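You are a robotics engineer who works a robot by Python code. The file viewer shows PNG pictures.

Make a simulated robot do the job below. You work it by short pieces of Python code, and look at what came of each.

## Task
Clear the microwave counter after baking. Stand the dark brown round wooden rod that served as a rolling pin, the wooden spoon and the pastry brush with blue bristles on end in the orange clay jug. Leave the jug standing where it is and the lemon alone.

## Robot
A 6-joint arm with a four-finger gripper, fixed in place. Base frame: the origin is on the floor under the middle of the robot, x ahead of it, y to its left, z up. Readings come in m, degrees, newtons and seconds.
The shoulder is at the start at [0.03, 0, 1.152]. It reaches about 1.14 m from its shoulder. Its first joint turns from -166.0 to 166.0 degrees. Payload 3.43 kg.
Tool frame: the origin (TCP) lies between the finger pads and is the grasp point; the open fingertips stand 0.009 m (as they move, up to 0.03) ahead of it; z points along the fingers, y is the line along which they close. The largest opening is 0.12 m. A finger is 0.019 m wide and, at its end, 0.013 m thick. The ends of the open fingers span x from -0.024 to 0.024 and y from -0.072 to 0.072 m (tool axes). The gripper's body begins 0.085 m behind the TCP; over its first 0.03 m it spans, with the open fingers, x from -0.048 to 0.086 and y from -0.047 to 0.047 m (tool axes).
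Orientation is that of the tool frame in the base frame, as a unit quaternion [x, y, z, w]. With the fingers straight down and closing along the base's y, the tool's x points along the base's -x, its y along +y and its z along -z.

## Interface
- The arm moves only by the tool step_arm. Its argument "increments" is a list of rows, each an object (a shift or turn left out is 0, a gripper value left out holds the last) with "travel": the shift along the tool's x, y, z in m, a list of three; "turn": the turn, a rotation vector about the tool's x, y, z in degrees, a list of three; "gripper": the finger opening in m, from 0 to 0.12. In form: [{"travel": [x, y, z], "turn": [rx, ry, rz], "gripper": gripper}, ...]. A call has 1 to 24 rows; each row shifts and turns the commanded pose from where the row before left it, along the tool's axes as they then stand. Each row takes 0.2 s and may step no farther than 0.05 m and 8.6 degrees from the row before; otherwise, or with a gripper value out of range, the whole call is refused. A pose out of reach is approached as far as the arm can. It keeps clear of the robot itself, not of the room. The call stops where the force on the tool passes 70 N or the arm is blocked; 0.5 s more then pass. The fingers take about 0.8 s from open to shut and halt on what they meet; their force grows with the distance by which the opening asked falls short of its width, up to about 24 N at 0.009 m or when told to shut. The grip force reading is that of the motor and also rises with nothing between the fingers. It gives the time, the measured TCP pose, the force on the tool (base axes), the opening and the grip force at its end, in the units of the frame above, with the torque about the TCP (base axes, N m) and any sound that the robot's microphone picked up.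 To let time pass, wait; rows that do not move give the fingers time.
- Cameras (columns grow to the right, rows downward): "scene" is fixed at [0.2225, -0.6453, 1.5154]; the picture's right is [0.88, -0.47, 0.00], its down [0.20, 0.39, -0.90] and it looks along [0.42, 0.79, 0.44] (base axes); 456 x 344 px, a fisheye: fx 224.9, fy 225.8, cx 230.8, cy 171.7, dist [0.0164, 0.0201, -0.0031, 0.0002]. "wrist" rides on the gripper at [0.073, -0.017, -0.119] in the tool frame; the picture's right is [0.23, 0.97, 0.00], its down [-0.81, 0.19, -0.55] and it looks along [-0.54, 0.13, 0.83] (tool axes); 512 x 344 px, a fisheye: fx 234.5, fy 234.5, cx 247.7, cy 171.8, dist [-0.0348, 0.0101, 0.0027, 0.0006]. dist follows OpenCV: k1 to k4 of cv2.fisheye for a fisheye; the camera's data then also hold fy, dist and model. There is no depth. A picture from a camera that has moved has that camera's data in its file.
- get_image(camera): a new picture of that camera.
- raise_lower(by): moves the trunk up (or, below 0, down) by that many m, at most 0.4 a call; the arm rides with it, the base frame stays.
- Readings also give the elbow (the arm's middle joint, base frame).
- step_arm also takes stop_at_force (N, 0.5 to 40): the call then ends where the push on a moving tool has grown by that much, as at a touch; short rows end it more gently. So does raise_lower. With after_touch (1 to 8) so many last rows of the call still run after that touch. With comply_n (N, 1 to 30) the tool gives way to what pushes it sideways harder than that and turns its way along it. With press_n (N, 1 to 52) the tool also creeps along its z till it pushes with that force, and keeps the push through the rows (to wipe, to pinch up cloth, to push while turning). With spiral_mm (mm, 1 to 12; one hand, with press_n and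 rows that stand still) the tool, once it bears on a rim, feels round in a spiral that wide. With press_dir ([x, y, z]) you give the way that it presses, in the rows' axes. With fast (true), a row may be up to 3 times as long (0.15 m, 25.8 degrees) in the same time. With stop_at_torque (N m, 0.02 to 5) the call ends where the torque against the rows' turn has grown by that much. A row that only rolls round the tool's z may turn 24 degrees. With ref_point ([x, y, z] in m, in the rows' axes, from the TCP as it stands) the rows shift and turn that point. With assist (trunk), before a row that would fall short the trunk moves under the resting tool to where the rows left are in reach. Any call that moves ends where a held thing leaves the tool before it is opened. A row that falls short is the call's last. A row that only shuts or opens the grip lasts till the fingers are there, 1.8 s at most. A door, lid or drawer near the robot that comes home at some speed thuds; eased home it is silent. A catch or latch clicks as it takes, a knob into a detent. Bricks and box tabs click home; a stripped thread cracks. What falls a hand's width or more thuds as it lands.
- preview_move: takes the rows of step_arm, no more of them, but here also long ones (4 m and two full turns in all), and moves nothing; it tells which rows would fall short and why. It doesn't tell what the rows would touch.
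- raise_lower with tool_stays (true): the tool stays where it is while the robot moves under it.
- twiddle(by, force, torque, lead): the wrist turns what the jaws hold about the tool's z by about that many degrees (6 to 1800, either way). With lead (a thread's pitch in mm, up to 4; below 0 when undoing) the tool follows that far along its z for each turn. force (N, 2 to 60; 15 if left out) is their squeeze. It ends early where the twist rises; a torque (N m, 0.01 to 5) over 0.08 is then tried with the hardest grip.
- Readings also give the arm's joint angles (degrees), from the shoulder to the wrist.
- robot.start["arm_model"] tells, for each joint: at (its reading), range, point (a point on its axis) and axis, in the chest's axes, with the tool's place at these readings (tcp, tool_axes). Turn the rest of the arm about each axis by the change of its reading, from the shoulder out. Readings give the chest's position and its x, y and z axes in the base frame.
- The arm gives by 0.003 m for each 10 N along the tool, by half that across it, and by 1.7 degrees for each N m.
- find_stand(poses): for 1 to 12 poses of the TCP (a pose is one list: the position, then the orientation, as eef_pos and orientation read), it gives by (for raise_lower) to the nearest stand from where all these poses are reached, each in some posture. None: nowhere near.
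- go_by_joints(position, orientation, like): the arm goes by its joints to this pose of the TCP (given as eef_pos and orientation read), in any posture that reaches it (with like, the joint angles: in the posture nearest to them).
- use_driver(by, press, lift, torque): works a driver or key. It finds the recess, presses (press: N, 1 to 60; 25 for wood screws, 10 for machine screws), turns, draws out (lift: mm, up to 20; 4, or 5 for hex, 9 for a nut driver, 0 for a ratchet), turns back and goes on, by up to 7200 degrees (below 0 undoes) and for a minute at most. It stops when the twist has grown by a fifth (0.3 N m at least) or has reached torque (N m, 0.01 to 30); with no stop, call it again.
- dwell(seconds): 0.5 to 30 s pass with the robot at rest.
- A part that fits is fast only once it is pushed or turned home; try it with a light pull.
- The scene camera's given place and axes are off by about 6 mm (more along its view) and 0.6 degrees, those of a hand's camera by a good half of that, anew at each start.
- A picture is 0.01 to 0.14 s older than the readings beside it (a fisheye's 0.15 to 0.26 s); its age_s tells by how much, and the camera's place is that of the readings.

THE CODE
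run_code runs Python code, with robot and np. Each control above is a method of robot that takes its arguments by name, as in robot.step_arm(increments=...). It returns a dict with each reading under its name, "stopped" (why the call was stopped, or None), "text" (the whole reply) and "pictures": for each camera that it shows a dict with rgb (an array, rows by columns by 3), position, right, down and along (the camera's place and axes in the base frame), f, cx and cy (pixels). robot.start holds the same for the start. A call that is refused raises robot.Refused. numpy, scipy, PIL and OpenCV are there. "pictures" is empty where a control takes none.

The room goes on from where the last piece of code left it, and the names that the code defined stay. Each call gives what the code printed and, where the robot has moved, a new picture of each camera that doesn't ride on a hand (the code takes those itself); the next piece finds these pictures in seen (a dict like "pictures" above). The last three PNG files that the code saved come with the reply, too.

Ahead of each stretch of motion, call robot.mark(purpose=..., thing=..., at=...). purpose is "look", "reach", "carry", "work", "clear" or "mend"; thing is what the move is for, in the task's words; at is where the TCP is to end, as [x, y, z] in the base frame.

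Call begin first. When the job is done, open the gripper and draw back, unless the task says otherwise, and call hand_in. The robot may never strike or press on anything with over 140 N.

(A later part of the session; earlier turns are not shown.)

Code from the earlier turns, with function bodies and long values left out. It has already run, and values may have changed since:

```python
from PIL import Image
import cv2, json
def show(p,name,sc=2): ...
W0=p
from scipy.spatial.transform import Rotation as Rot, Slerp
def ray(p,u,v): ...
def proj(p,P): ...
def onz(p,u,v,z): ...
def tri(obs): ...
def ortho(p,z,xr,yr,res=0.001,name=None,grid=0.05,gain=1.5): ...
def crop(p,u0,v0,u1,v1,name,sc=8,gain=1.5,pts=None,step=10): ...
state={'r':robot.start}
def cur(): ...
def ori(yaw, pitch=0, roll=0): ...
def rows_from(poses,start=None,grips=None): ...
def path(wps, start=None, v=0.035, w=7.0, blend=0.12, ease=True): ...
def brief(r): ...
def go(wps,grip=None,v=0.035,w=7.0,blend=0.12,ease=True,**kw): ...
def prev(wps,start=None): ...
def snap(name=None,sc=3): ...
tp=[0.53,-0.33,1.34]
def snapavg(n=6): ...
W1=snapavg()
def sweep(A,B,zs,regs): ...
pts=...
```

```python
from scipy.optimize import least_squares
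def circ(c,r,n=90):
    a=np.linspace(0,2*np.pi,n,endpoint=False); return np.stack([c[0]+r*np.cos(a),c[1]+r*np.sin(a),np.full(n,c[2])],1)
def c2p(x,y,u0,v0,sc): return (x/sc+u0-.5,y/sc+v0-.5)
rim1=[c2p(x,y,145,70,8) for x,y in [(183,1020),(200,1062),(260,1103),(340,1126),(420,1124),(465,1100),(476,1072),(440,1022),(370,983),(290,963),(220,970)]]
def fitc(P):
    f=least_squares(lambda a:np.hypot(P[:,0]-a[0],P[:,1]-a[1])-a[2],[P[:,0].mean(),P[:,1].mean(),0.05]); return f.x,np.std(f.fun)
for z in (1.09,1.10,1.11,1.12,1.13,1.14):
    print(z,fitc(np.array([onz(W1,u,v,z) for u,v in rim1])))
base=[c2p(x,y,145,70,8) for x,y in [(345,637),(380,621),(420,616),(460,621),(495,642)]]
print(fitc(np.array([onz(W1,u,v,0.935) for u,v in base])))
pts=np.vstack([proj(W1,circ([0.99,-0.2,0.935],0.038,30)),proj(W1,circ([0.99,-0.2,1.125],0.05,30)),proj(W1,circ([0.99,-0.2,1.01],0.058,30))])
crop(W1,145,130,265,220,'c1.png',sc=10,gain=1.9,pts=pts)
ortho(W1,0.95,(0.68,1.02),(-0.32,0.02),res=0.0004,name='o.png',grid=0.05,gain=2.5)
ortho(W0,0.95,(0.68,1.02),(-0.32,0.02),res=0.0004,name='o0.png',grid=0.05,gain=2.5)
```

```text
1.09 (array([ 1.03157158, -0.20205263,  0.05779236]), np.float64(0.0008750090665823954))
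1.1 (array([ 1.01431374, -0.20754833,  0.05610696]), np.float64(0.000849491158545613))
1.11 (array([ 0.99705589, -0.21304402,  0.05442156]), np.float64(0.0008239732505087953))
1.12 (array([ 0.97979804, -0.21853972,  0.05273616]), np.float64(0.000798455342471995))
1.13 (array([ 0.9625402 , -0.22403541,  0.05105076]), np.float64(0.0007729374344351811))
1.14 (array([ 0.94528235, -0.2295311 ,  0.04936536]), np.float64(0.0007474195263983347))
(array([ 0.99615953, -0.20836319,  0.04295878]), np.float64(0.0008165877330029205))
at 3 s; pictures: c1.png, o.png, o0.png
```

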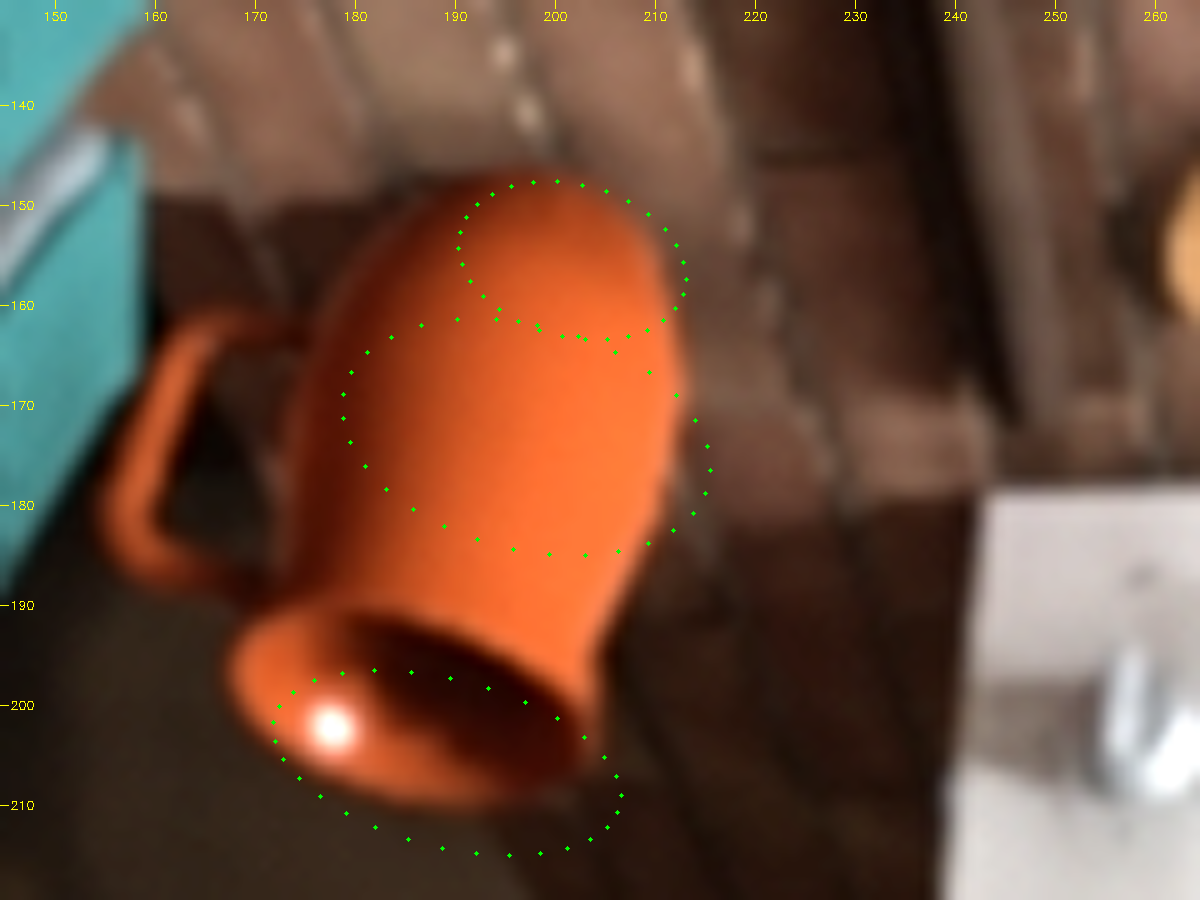

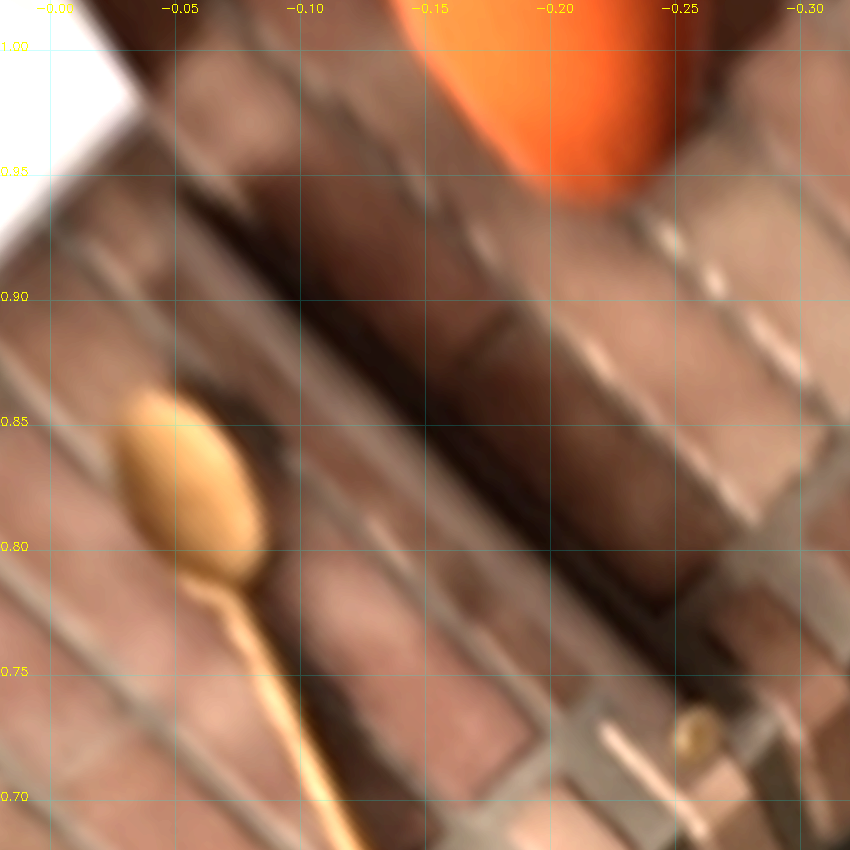

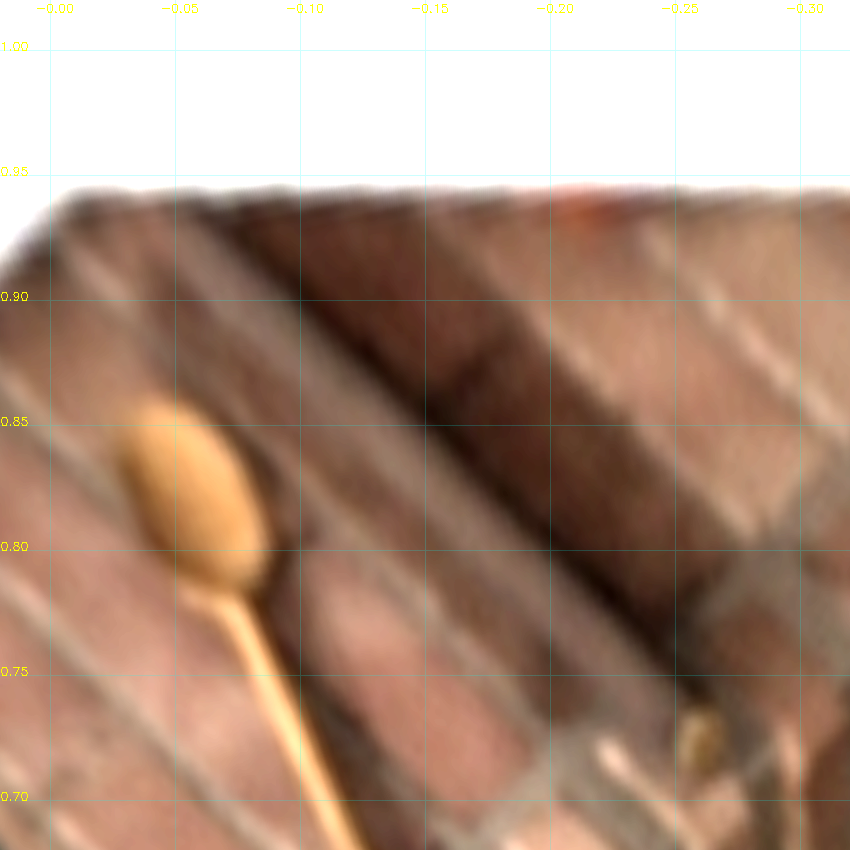

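```python
p1,R1=cur()
camT={k:R1.inv().apply(W1[k]) for k in ('right','down','along')}; camT['position']=R1.inv().apply(W1['position']-p1); print(camT)
def camat(p,R):
    c=dict(W1)
    for k in ('right','down','along'): c[k]=R.apply(camT[k])
    c['position']=np.array(p)+R.apply(camT['position']); return c
J=np.array([0.997,-0.212])
def model():
    return np.vstack([circ([*J,1.11],0.054,60),circ([*J,0.935],0.042,20),np.linspace([0.72,-0.26,0.95],[0.935,-0.05,0.95],30),np.linspace([0.592,-0.163,0.94],[0.86,-0.04,0.945],15)])
ims=[]
for p,R in [([0.76,-0.21,1.22],ori(30,15)),([0.80,-0.185,1.18],ori(35,10)),([0.85,-0.135,1.08],ori(44,3)),([0.87,-0.115,1.02],ori(44,0))]:
    im=W1['rgb'].copy()
    for u,v in proj(camat(p,R),model()): cv2.circle(im,(int(u),int(v)),1,(0,255,0),-1)
    ims.append(im)
Image.fromarray(np.vstack([np.hstack(ims[:2]),np.hstack(ims[2:])])).save('pv.png')
prev([([0.76,-0.21,1.22],ori(30,15)),([0.87,-0.115,1.04],ori(44.5,0)),([0.87,-0.115,0.967],ori(44.5,0)),([0.86,-0.125,1.05],ori(44.5,0)),([0.85,-0.2,1.38],ori(44.5,70)),([1.02,-0.19,1.36],ori(44.5,78)),([1.0,-0.21,1.16],ori(44.5,78))])
print(robot.find_stand(poses=[[0.87,-0.115,0.967,*ori(44.5,0).as_quat()],[0.87,-0.115,1.1,*ori(44.5,0).as_quat()],[1.02,-0.19,1.36,*ori(44.5,78).as_quat()],[1.0,-0.21,1.16,*ori(44.5,78).as_quat()]])['text'])
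```

```text
{'right': array([ 0.22991539,  0.97319638, -0.00187167]), 'down': array([-0.8112867 ,  0.19053576, -0.55266601]), 'along': array([-0.53737159,  0.12856338,  0.8333811 ]), 'position': array([ 0.07203288, -0.0182489 , -0.1189605 ])}
would fall short: row 6, 7 (row 6: the arm is stretched; short by 0.051 m and 2.0 degrees; another posture of the arm reaches the last pose; with assist the robot looks for a place from which the rows are in reach)
by: None
at 3 s; pictures: scene, pv.png
```

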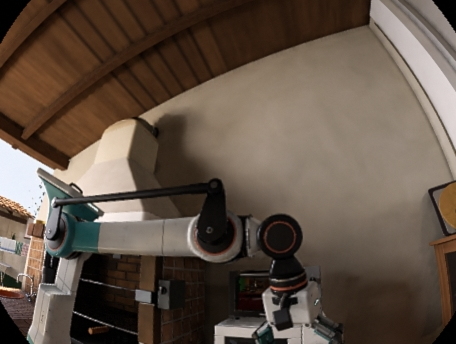

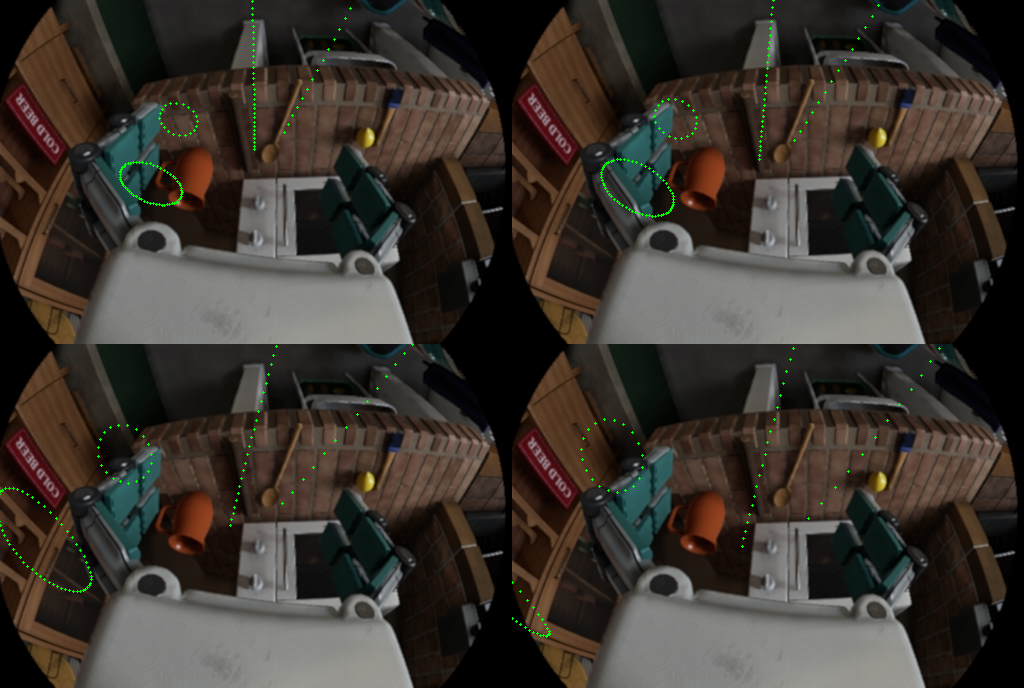

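```python
def ik(p,R,sh=None,flip=False):
    ch=np.array(state['r']['chest position']); S=ch+[0.0285,0.0004,0.0008] if sh is None else np.array([0.031,0,sh])
    Wc=np.array(p)-0.243*R.apply([0,0,1]); d=Wc-S
    az=np.arctan2(d[1],d[0]); r=np.hypot(d[0],d[1]); D=np.hypot(r,d[2]); a=0.416;b=np.hypot(0.483,0.03)
    if D>a+b: return ('far',round(D,3))
    el=np.arctan2(d[2],r); A=np.arccos((a*a+D*D-b*b)/(2*a*D)); B=np.arccos((b*b+D*D-a*a)/(2*b*D))
    j2=90-np.degrees(el+A); j3=180-np.degrees(A+B); fp=el-B-np.arctan2(0.03,0.483)
    F=Rot.from_euler('z',az)*Rot.from_euler('y',-fp)
    M=F.inv()*R*ori(0,90).inv()
    e=M.as_euler('XYX',degrees=True)
    if flip: e=np.array([(e[0]+360)%360-180,-e[1],(e[2]+360)%360-180])
    return np.round([-np.degrees(az),j2,j3,*e,D*1000],0)
print(ik(*cur()),state['r']['joint angles'])
for yaw in (-12,0,10,20,30):
    print(yaw,ik([1.04,-0.2,1.36],ori(yaw,80)),ik([1.0,-0.21,1.35],ori(yaw,90)),ik([1.01,-0.21,1.16],ori(yaw,78)))
print(ik([0.87,-0.115,0.967],ori(44.5,0)),ik([0.87,-0.115,1.06],ori(44.5,0)),ik([0.85,-0.135,1.08],ori(44,3)))
```

```text
[ 40.  10. 102.  17.  80. -67. 700.] [40.2, 10.3, 0.0, 88.0, 16.6, 82.4, -66.2]
-12 [ 11.  47. 134. -23.   3.  23. 827.] [  12.   42.  118.  179.   17. -179.  774.] [  12.   51.  116.  180.   16. -180.  765.]
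0 [ 14.  49. 135.  76.  15. -78. 833.] [  16.   43.  120.  134.   23. -137.  781.] [  16.   52.  118.  134.   22. -139.  772.]
10 [ 17.  52. 140.  77.  28. -81. 847.] [  19.   46.  124.  115.   32. -119.  796.] [  19.   54.  122.  112.   30. -122.  788.]
20 [ 20.  57. 150.  75.  41. -79. 869.] [  22.   50.  131.  103.   43. -108.  820.] [  21.   58.  129.   99.   40. -112.  811.]
30 [ 22.  70. 172.  71.  55. -71. 898.] [  24.   56.  142.   96.   54. -100.  850.] [  23.   64.  138.   89.   51. -105.  842.]
[  8.  65. 141.   0.  72. -52. 849.] [  8.  61. 146.   0.  81. -52. 860.] [ 10.  55. 138.   2.  77. -55. 840.]
at 3 s; pictures: none, as the robot has not moved
```

```python
tp=[0.75,-0.235,1.18]
robot.mark(purpose='reach',thing='dark brown wooden rod',at=tp)
go([(tp,ori(25,14))])
import time
def snap(name=None,sc=3):
    time.sleep(0.35); p=snapavg(5)
    if name:
        q=dict(p); q['rgb']=np.clip(255*(p['rgb']/255.)**0.75,0,255).astype(np.uint8); show(q,name,sc)
    return p
W2=snap('w2.png')
print(W2['position'],camat(*cur())['position'],camat(tp,ori(25,14))['position'])
crop(W2,110,70,320,240,'c1.png',sc=6,gain=1.7,pts=proj(W2,model()))
ortho(W2,0.95,(0.68,1.02),(-0.32,0.02),res=0.0004,name='o.png',grid=0.05,gain=2.2)
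```

```text
{'time_s': 5.2, 'eef_pos': [0.7511, -0.2346, 1.1793], 'orientation': [-0.212, 0.97, 0.026, 0.119], 'wrist_force': [0.3, 0.7, -0.1], 'ft_torque': [0.0, -0.05, 0.0], 'opening': 0.1194, 'grip_force': 0.1, 'joint angles': [21.3, 34.2, 0.0, 101.6, 10.3, 80.1, -47.0], 'stopped': None}
   joints allow a turn about the tool's z of: [220.0, -120.0]
   chest position: [0.004, 0.0003, 1.1517]
[ 0.6682 -0.293   1.2777] [ 0.66905547 -0.29233956  1.27732142] [ 0.6682848  -0.29323986  1.27800054]
at 5 s; pictures: scene, w2.png, c1.png, o.png
```

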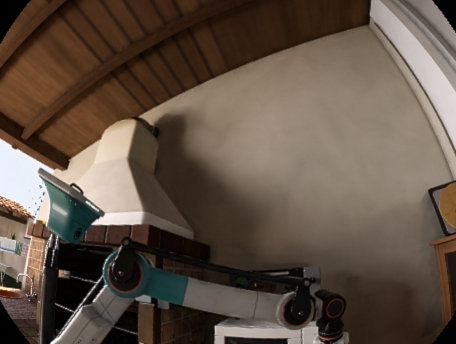

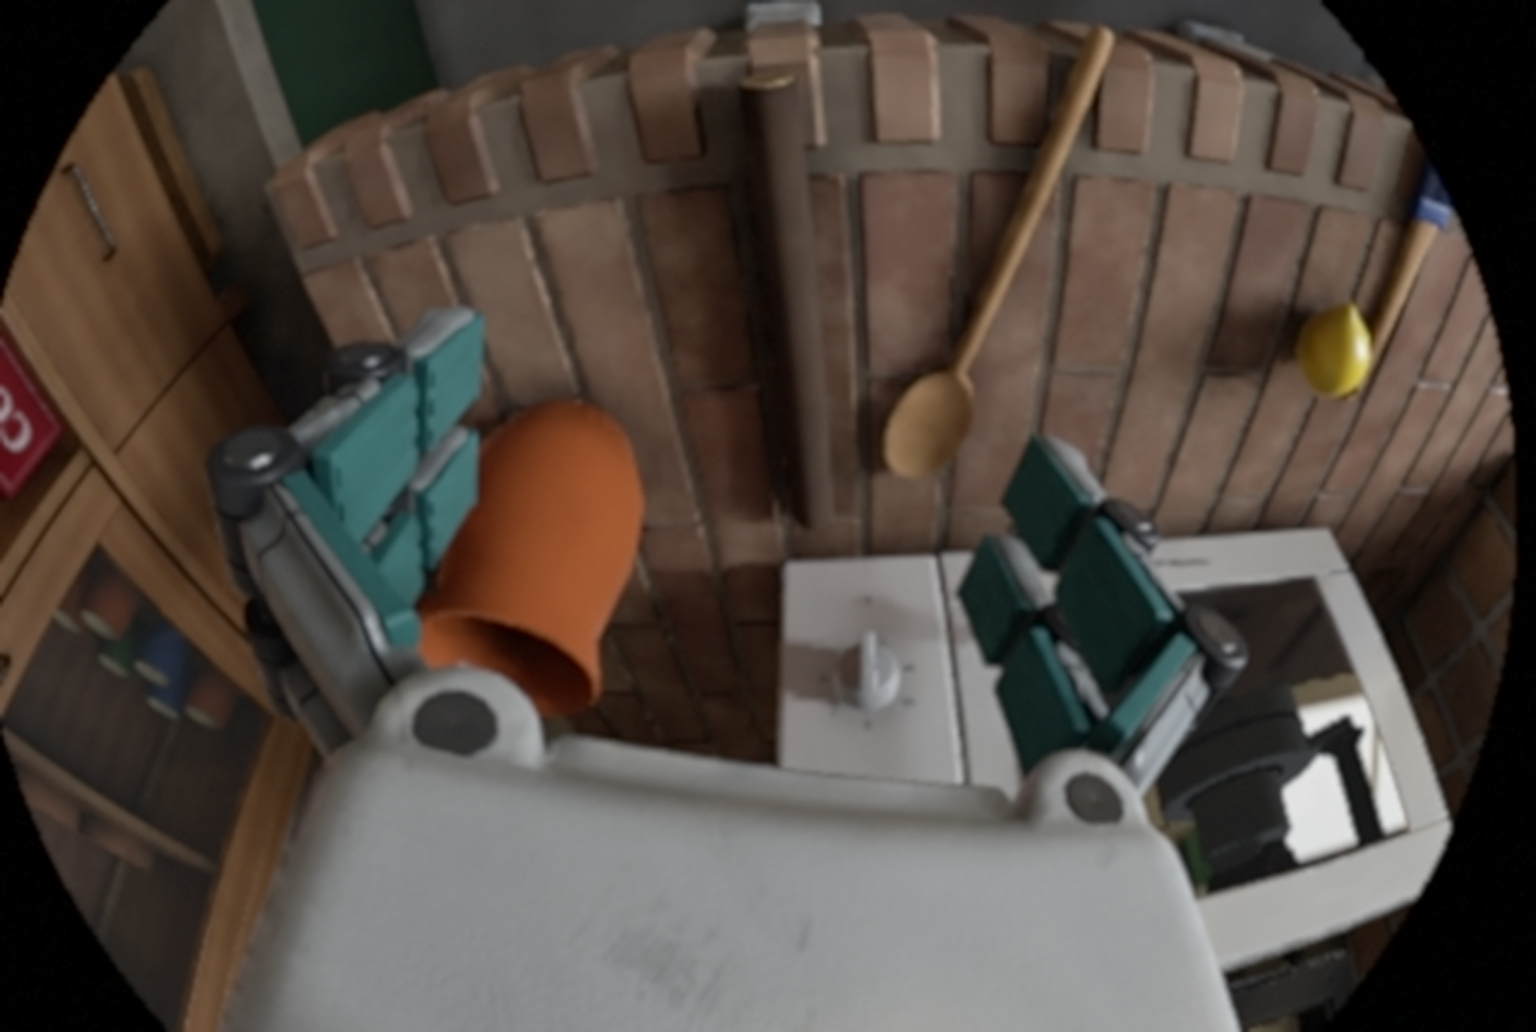

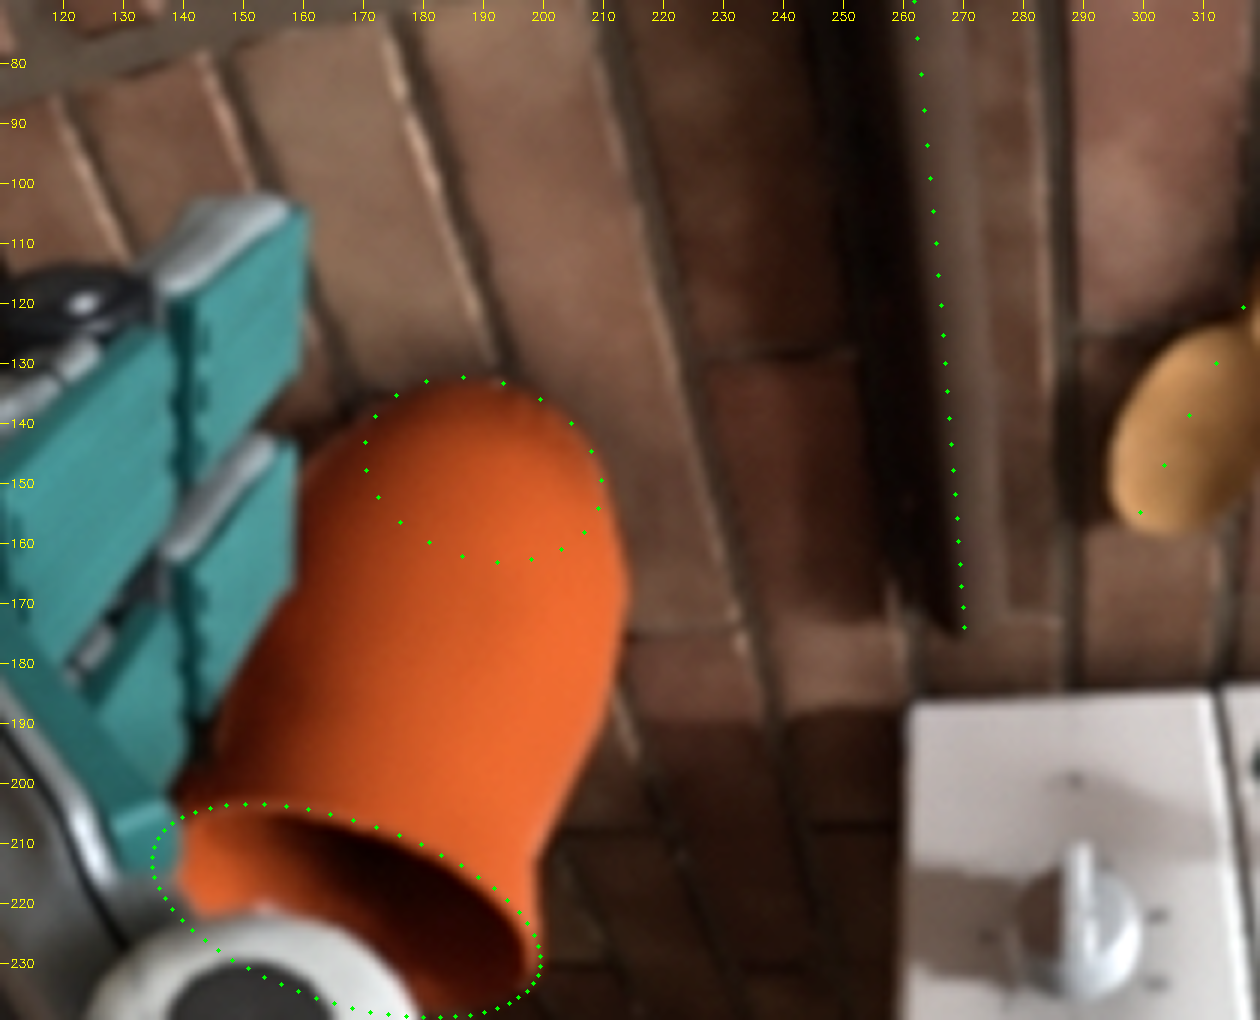

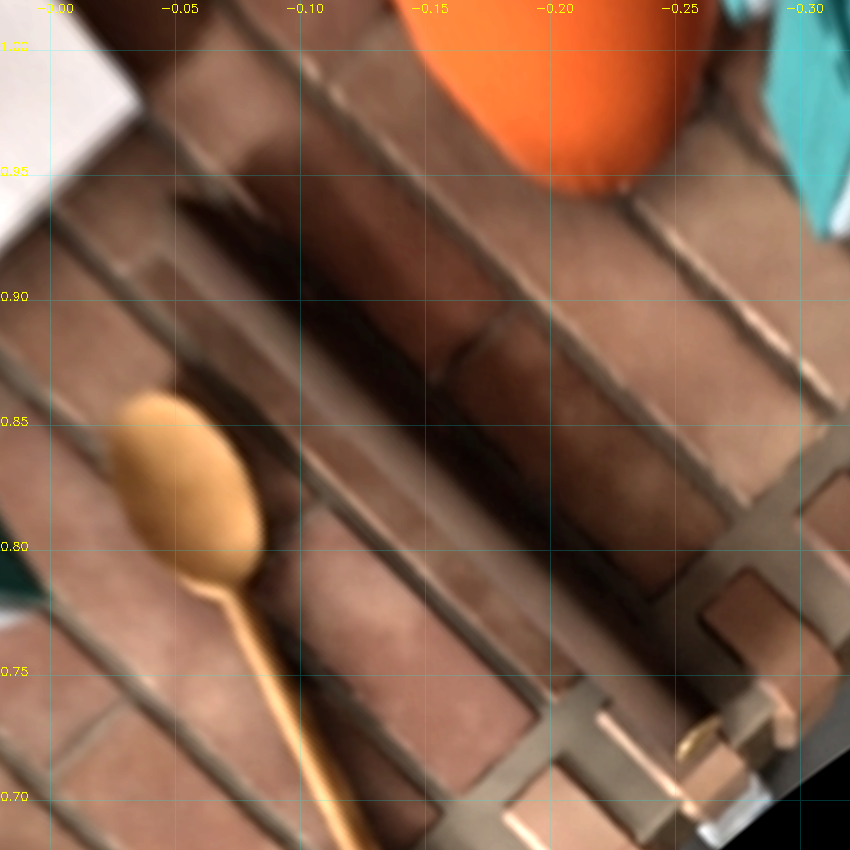

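```python
regs=[((0.60,0.72),(-0.07,-0.02)),((0.70,0.76),(-0.17,-0.12)),((0.82,0.90),(-0.30,-0.20))]
sweep(W0,W2,np.arange(0.924,0.946,0.002),regs)
A=np.array([0.724,-0.259]);B=np.array([0.932,-0.047]); u=(B-A)/np.linalg.norm(B-A); yawr=np.degrees(np.arctan2(u[1],u[0])); g=A+0.205*u; print(yawr,g)
tp=[*g,1.025]
print(ik(tp,ori(yawr,0)))
robot.mark(purpose='reach',thing='dark brown wooden rod',at=[*g,0.967])
go([([g[0]-0.015,g[1]-0.013,1.085],ori(yawr-1,1)),(tp,ori(yawr,0))],grip=0.048)
W3=snap('w3.png')
ortho(W3,0.948,(0.74,1.0),(-0.24,0.02),res=0.0003,name='o.png',grid=0.02,gain=2.2)
```

```text
0.924 [0.15 0.52 0.75]
0.926 [0.3  0.53 0.75]
0.928 [0.47 0.53 0.72]
0.93 [0.62 0.52 0.66]
0.932 [0.71 0.52 0.59]
0.934 [0.71 0.52 0.51]
0.936 [0.6  0.53 0.41]
0.938 [0.4  0.55 0.3 ]
0.94 [0.14 0.58 0.17]
0.942 [-0.12  0.61  0.05]
0.944 [-0.32  0.63 -0.07]
45.54565759341571 [ 0.86756984 -0.1126692 ]
[  8.  62. 142.   0.  77. -53. 851.]
{'time_s': 7.7, 'eef_pos': [0.8672, -0.1127, 1.0253], 'orientation': [-0.389, 0.921, -0.001, -0.001], 'wrist_force': [1.2, 0.3, 0.1], 'ft_torque': [-0.01, 0.0, 0.01], 'opening': 0.0479, 'grip_force': 0.1, 'joint angles': [7.7, 60.9, 0.0, 102.4, -0.1, 89.7, -53.4], 'stopped': None}
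   joints allow a turn about the tool's z of: [220.0, -110.0]
   chest position: [0.0059, 0.0011, 1.1512]
at 8 s; pictures: scene, w3.png, o.png
```

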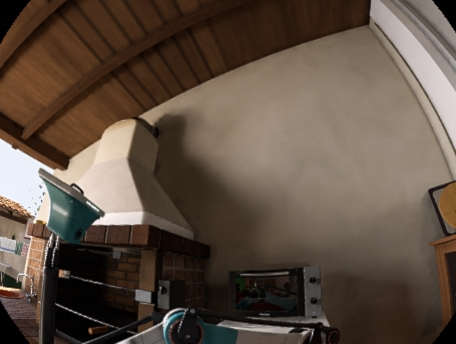

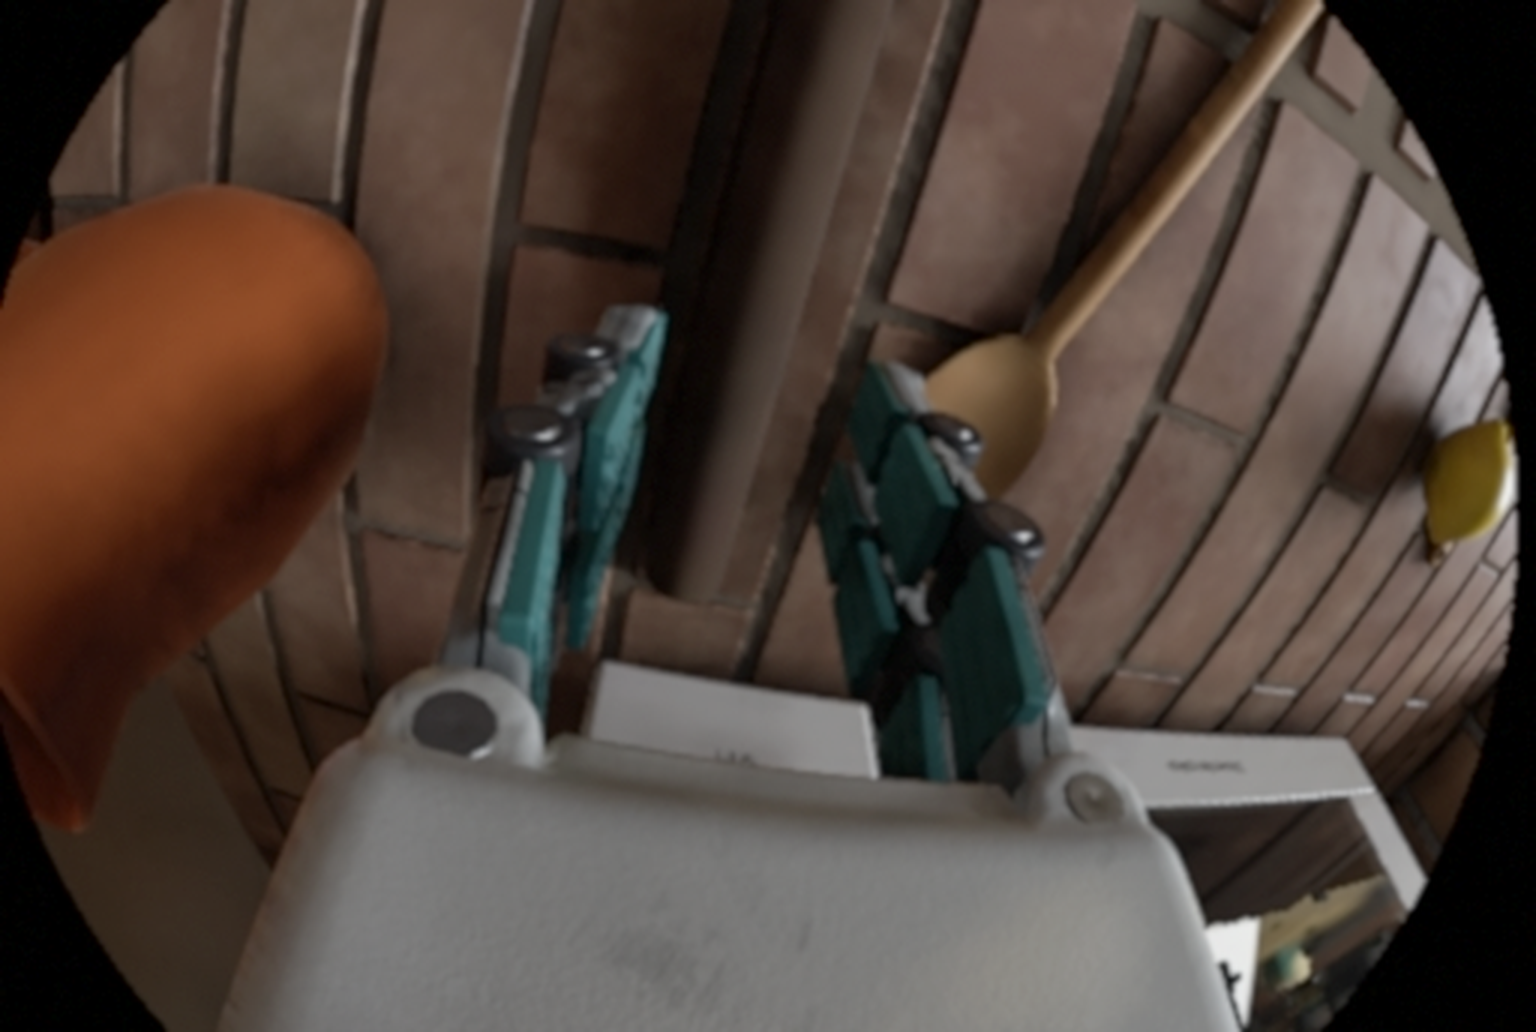

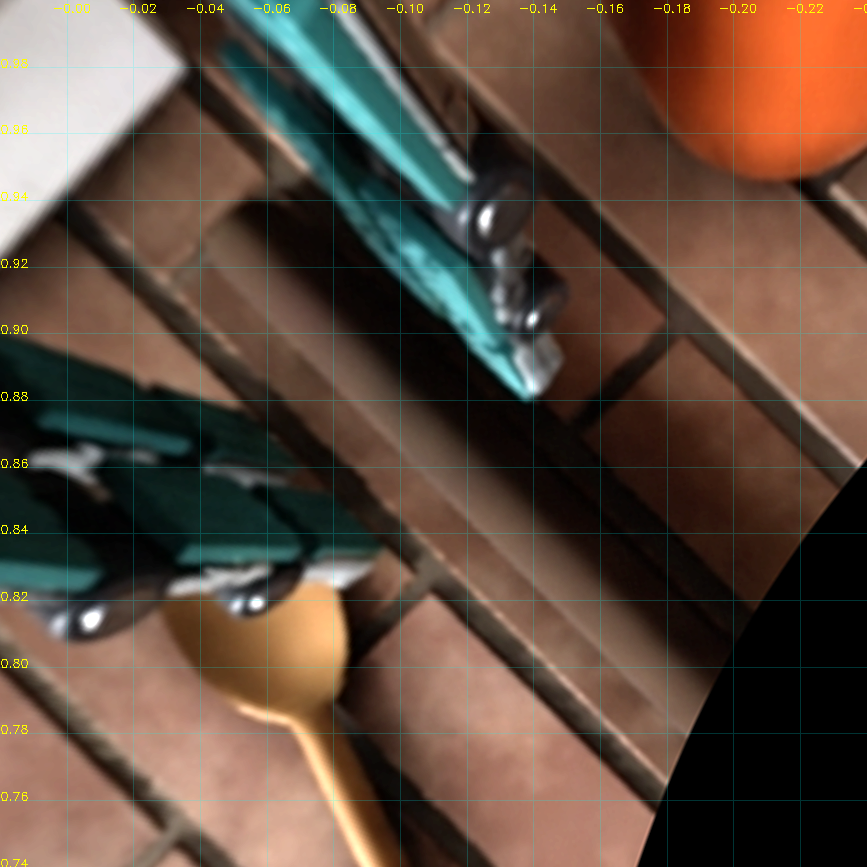

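```python
sweep(W2,W3,np.arange(0.924,0.942,0.002),[((0.72,0.79),(-0.03,0.05)),((0.77,0.82),(-0.12,-0.09)),((0.87,0.94),(-0.22,-0.16))])
def toolcam(p):
    c=dict(p); c.update(position=np.array([0.073,-0.017,-0.119]),right=camT['right'],down=camT['down'],along=camT['along']); return c
TC=toolcam(W3)
def onx(p,u,v,x,k=0):
    d=ray(p,u,v); return p['position']+d*(x-p['position'][k])/d[k]
for nm,uv in dict(Lopen=(485,315),Ropen=(1034,436),L48=(668,315),R48=(874,362)).items():
    print(nm,np.round(onx(TC,uv[0]/3-.33,uv[1]/3-.33,0.024),4))
def orthoR(p,z,o,yaw,ar,br,res,name,gain=2.0,grid=0.01,gam=1.0):
    a=np.radians(yaw); ex=np.array([np.cos(a),np.sin(a),0]); ey=np.array([-np.sin(a),np.cos(a),0]); M=np.stack([ex,ey,[0,0,1]])
    q=dict(p); q['position']=M@(p['position']-[o[0],o[1],0])
    for k in('right','down','along'): q[k]=M@p[k]
    q['rgb']=(255*(p['rgb']/255.)**gam).astype(np.uint8)
    return ortho(q,z,ar,br,res=res,name=name,grid=grid,gain=gain)
a=orthoR(W3,0.946,g,yawr,(-0.22,0.12),(-0.06,0.08),0.0003,None,gain=1.5,gam=0.6,grid=0.02)
b=orthoR(W2,0.946,g,yawr,(-0.22,0.12),(-0.06,0.08),0.0003,None,gain=1.5,gam=0.6,grid=0.02)
Image.fromarray(np.hstack([a,b])).save('o.png')
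crop(W3,0,50,150,290,'c1.png',sc=4,gain=2.0,pts=proj(W3,model()))
```

```text
0.924 [0.47 0.79 0.6 ]
0.926 [0.56 0.84 0.62]
0.928 [0.63 0.87 0.64]
0.93 [0.68 0.88 0.66]
0.932 [0.71 0.89 0.68]
0.934 [0.69 0.88 0.7 ]
0.936 [0.63 0.86 0.72]
0.938 [0.53 0.84 0.74]
0.94 [0.4  0.82 0.76]
Lopen [ 0.024  -0.0587  0.0119]
Ropen [0.024  0.0611 0.0122]
L48 [ 0.024  -0.0226  0.0325]
R48 [0.024  0.0258 0.0325]
at 8 s; pictures: o.png, c1.png
```

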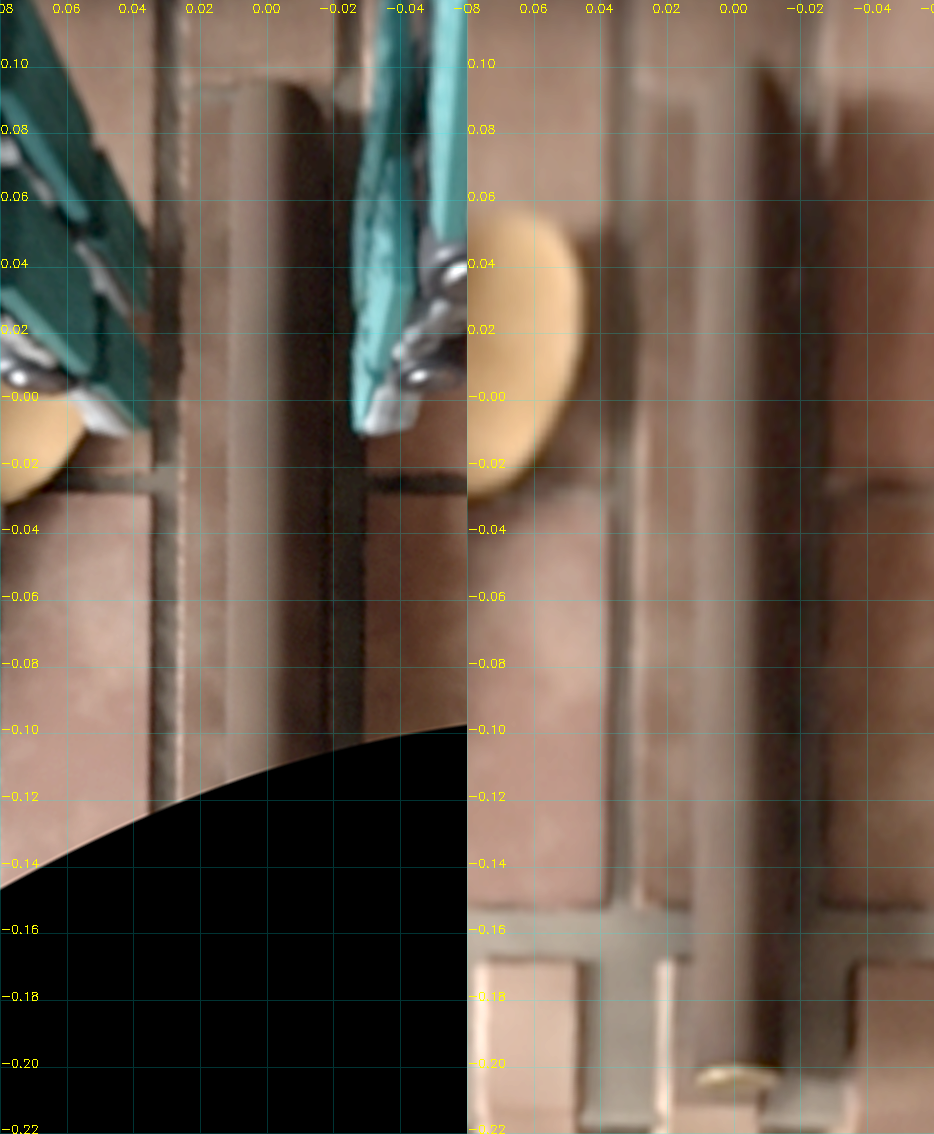

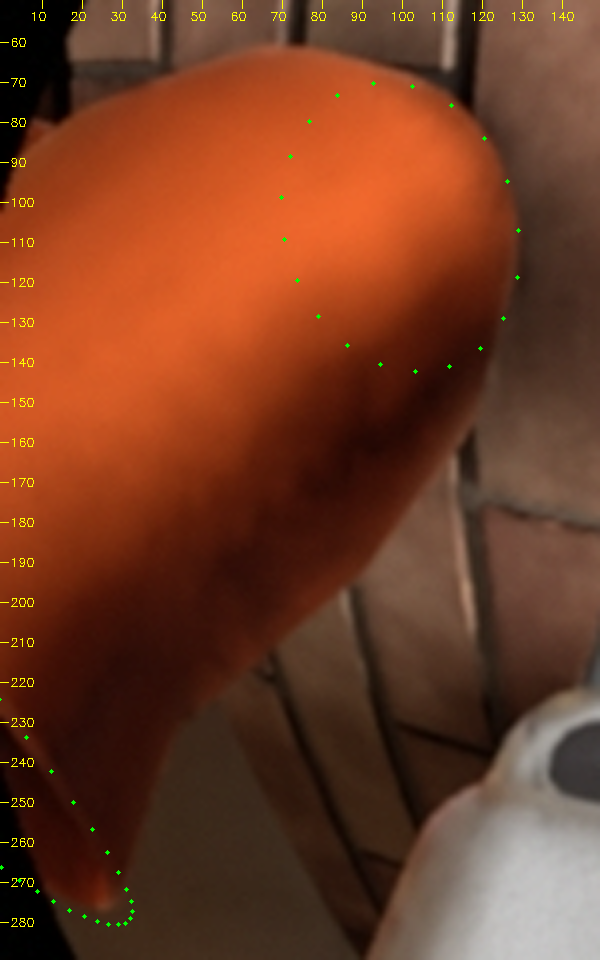

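```python
n=np.array([-u[1],u[0]]); g2=g-0.003*n; tp=[*g2,0.967]
robot.mark(purpose='reach',thing='dark brown wooden rod',at=tp)
r=go([(tp,ori(yawr,0))],v=0.012,stop_at_force=8)
if not r['stopped']:
    r=robot.step_arm(increments=[{'gripper':0.0}]); state['r']=r; brief(r)
W4=snap('w4.png')
```

```text
{'time_s': 10.6, 'eef_pos': [0.8686, -0.114, 0.9744], 'orientation': [-0.389, 0.921, -0.001, -0.001], 'wrist_force': [0.7, -0.2, -0.1], 'ft_torque': [-0.02, -0.01, 0.02], 'opening': 0.0479, 'grip_force': 0.0, 'joint angles': [7.8, 64.0, 0.0, 107.0, -0.1, 89.7, -53.5], 'stopped': "stopped in row 6: the force on the tool changed by as much as was asked; the commanded pose now lies on the row's line, as far along as the tool got"}
   joints allow a turn about the tool's z of: [220.0, -110.0]
   chest position: [0.0059, 0.0011, 1.1511]
   stopped in row 6: the force on the tool changed by as much as was asked; the commanded pose now lies on the row's line, as far along as the tool got
at 11 s; pictures: scene, w4.png
```

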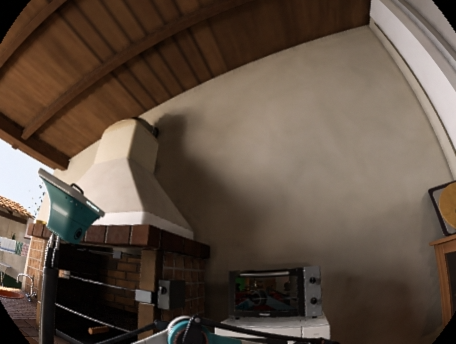

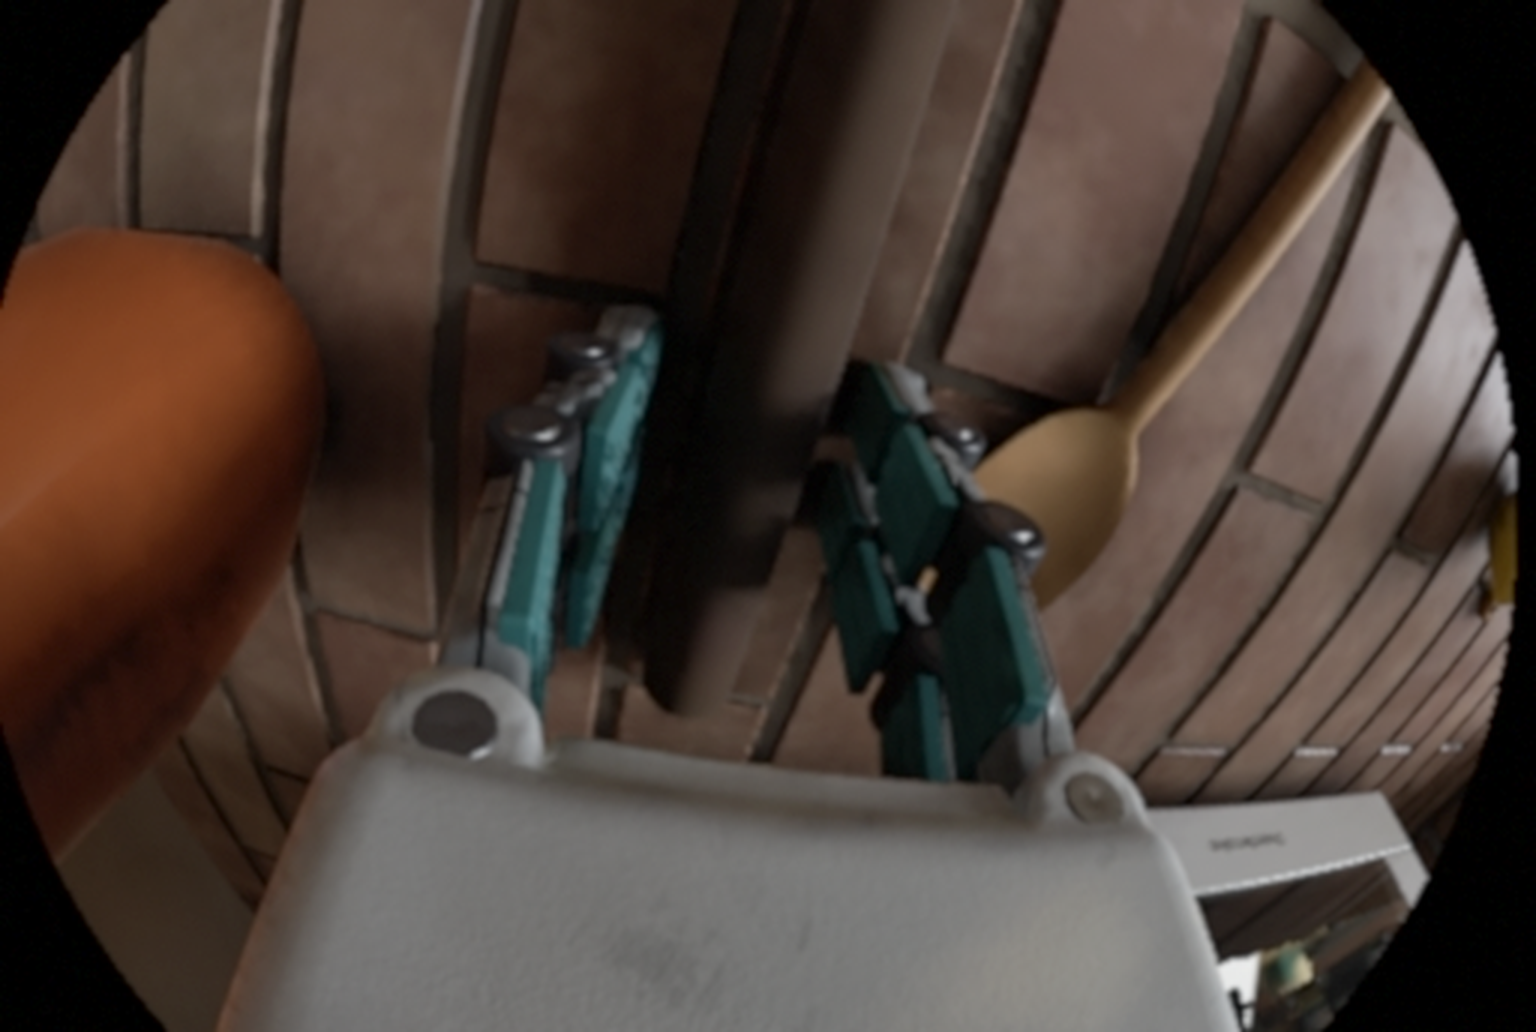

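```python
sweep(W3,W4,np.arange(0.924,0.946,0.002),[((0.72,0.79),(-0.03,0.03)),((0.785,0.82),(-0.12,-0.095)),((0.87,0.93),(-0.21,-0.17))])
a=orthoR(W3,0.946,g,yawr,(-0.12,0.12),(-0.06,0.12),0.0003,None,gain=1.5,gam=0.55,grid=0.02)
b=orthoR(W4,0.946,g,yawr,(-0.12,0.12),(-0.06,0.12),0.0003,None,gain=1.5,gam=0.55,grid=0.02)
Image.fromarray(np.hstack([a,b])).save('o.png')
f3=lambda x,y:(x/3-.33,y/3-.33)
print(tri([(W2,*f3(959,368)),(W3,*f3(1040,345)),(W4,*f3(1124,418))]))
```

```text
0.924 [0.15 0.35 0.93]
0.926 [0.23 0.4  0.93]
0.928 [0.31 0.46 0.92]
0.93 [0.4  0.52 0.91]
0.932 [0.5  0.59 0.89]
0.934 [0.6  0.65 0.88]
0.936 [0.7  0.71 0.86]
0.938 [0.79 0.76 0.83]
0.94 [0.86 0.81 0.8 ]
0.942 [0.91 0.85 0.77]
0.944 [0.94 0.88 0.74]
(array([ 0.78243663, -0.070578  ,  0.94429866]), [array([-0.4, -0.2]), array([1.9, 0.5]), array([-1.3, -0.1])])
at 11 s; pictures: o.png
```

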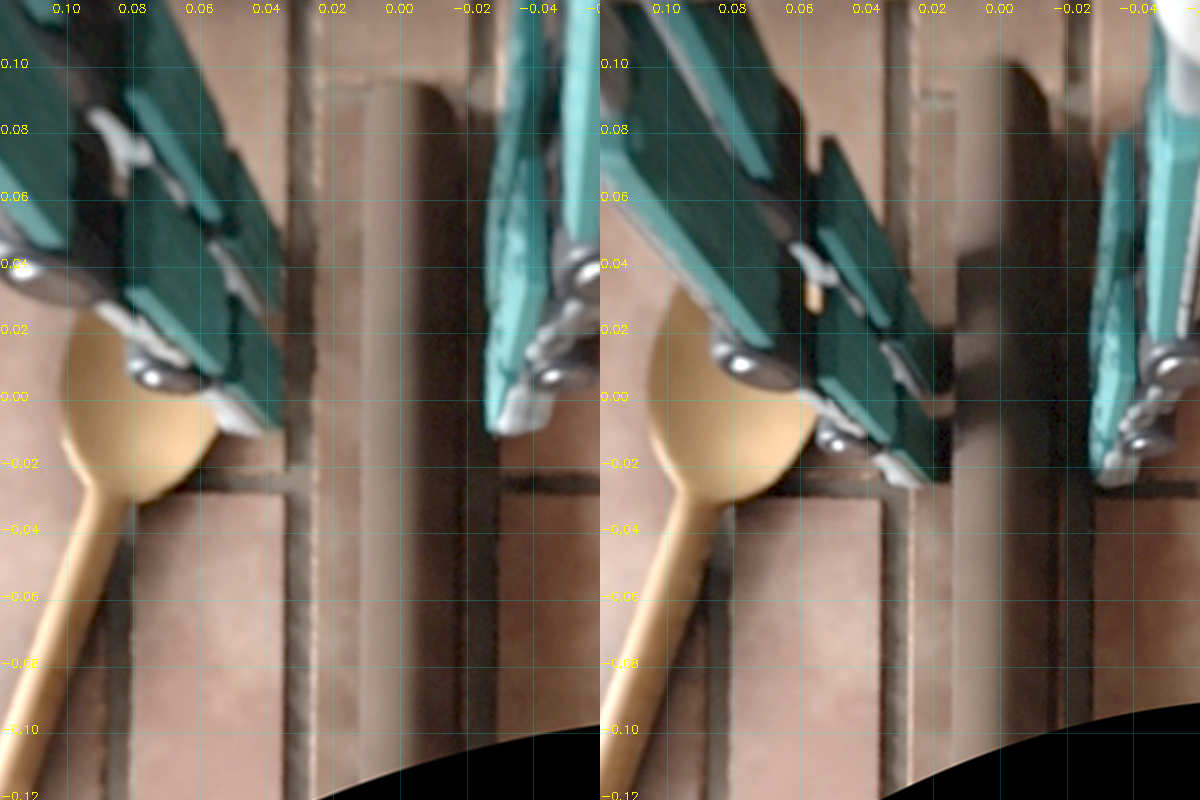

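```python
p,R=cur()
robot.mark(purpose='reach',thing='dark brown wooden rod',at=[float(a) for a in p])
r=robot.step_arm(increments=[{'gripper':0.0}]); state['r']=r; brief(r)
W5=snap('w5.png')
```

```text
{'time_s': 11.6, 'eef_pos': [0.8689, -0.1145, 0.9748], 'orientation': [-0.388, 0.921, 0.002, -0.001], 'wrist_force': [-1.1, 0.7, 1.4], 'ft_torque': [0.03, 0.01, 0.01], 'opening': 0.0282, 'grip_force': 23.8, 'joint angles': [7.9, 64.3, 0.0, 106.7, 0.0, 89.9, -53.5], 'stopped': None}
   mean force: [-0.39, 0.39, 1.99]
   joints allow a turn about the tool's z of: [220.0, -110.0]
   chest position: [0.0056, 0.0012, 1.1512]
at 12 s; pictures: scene, w5.png
```

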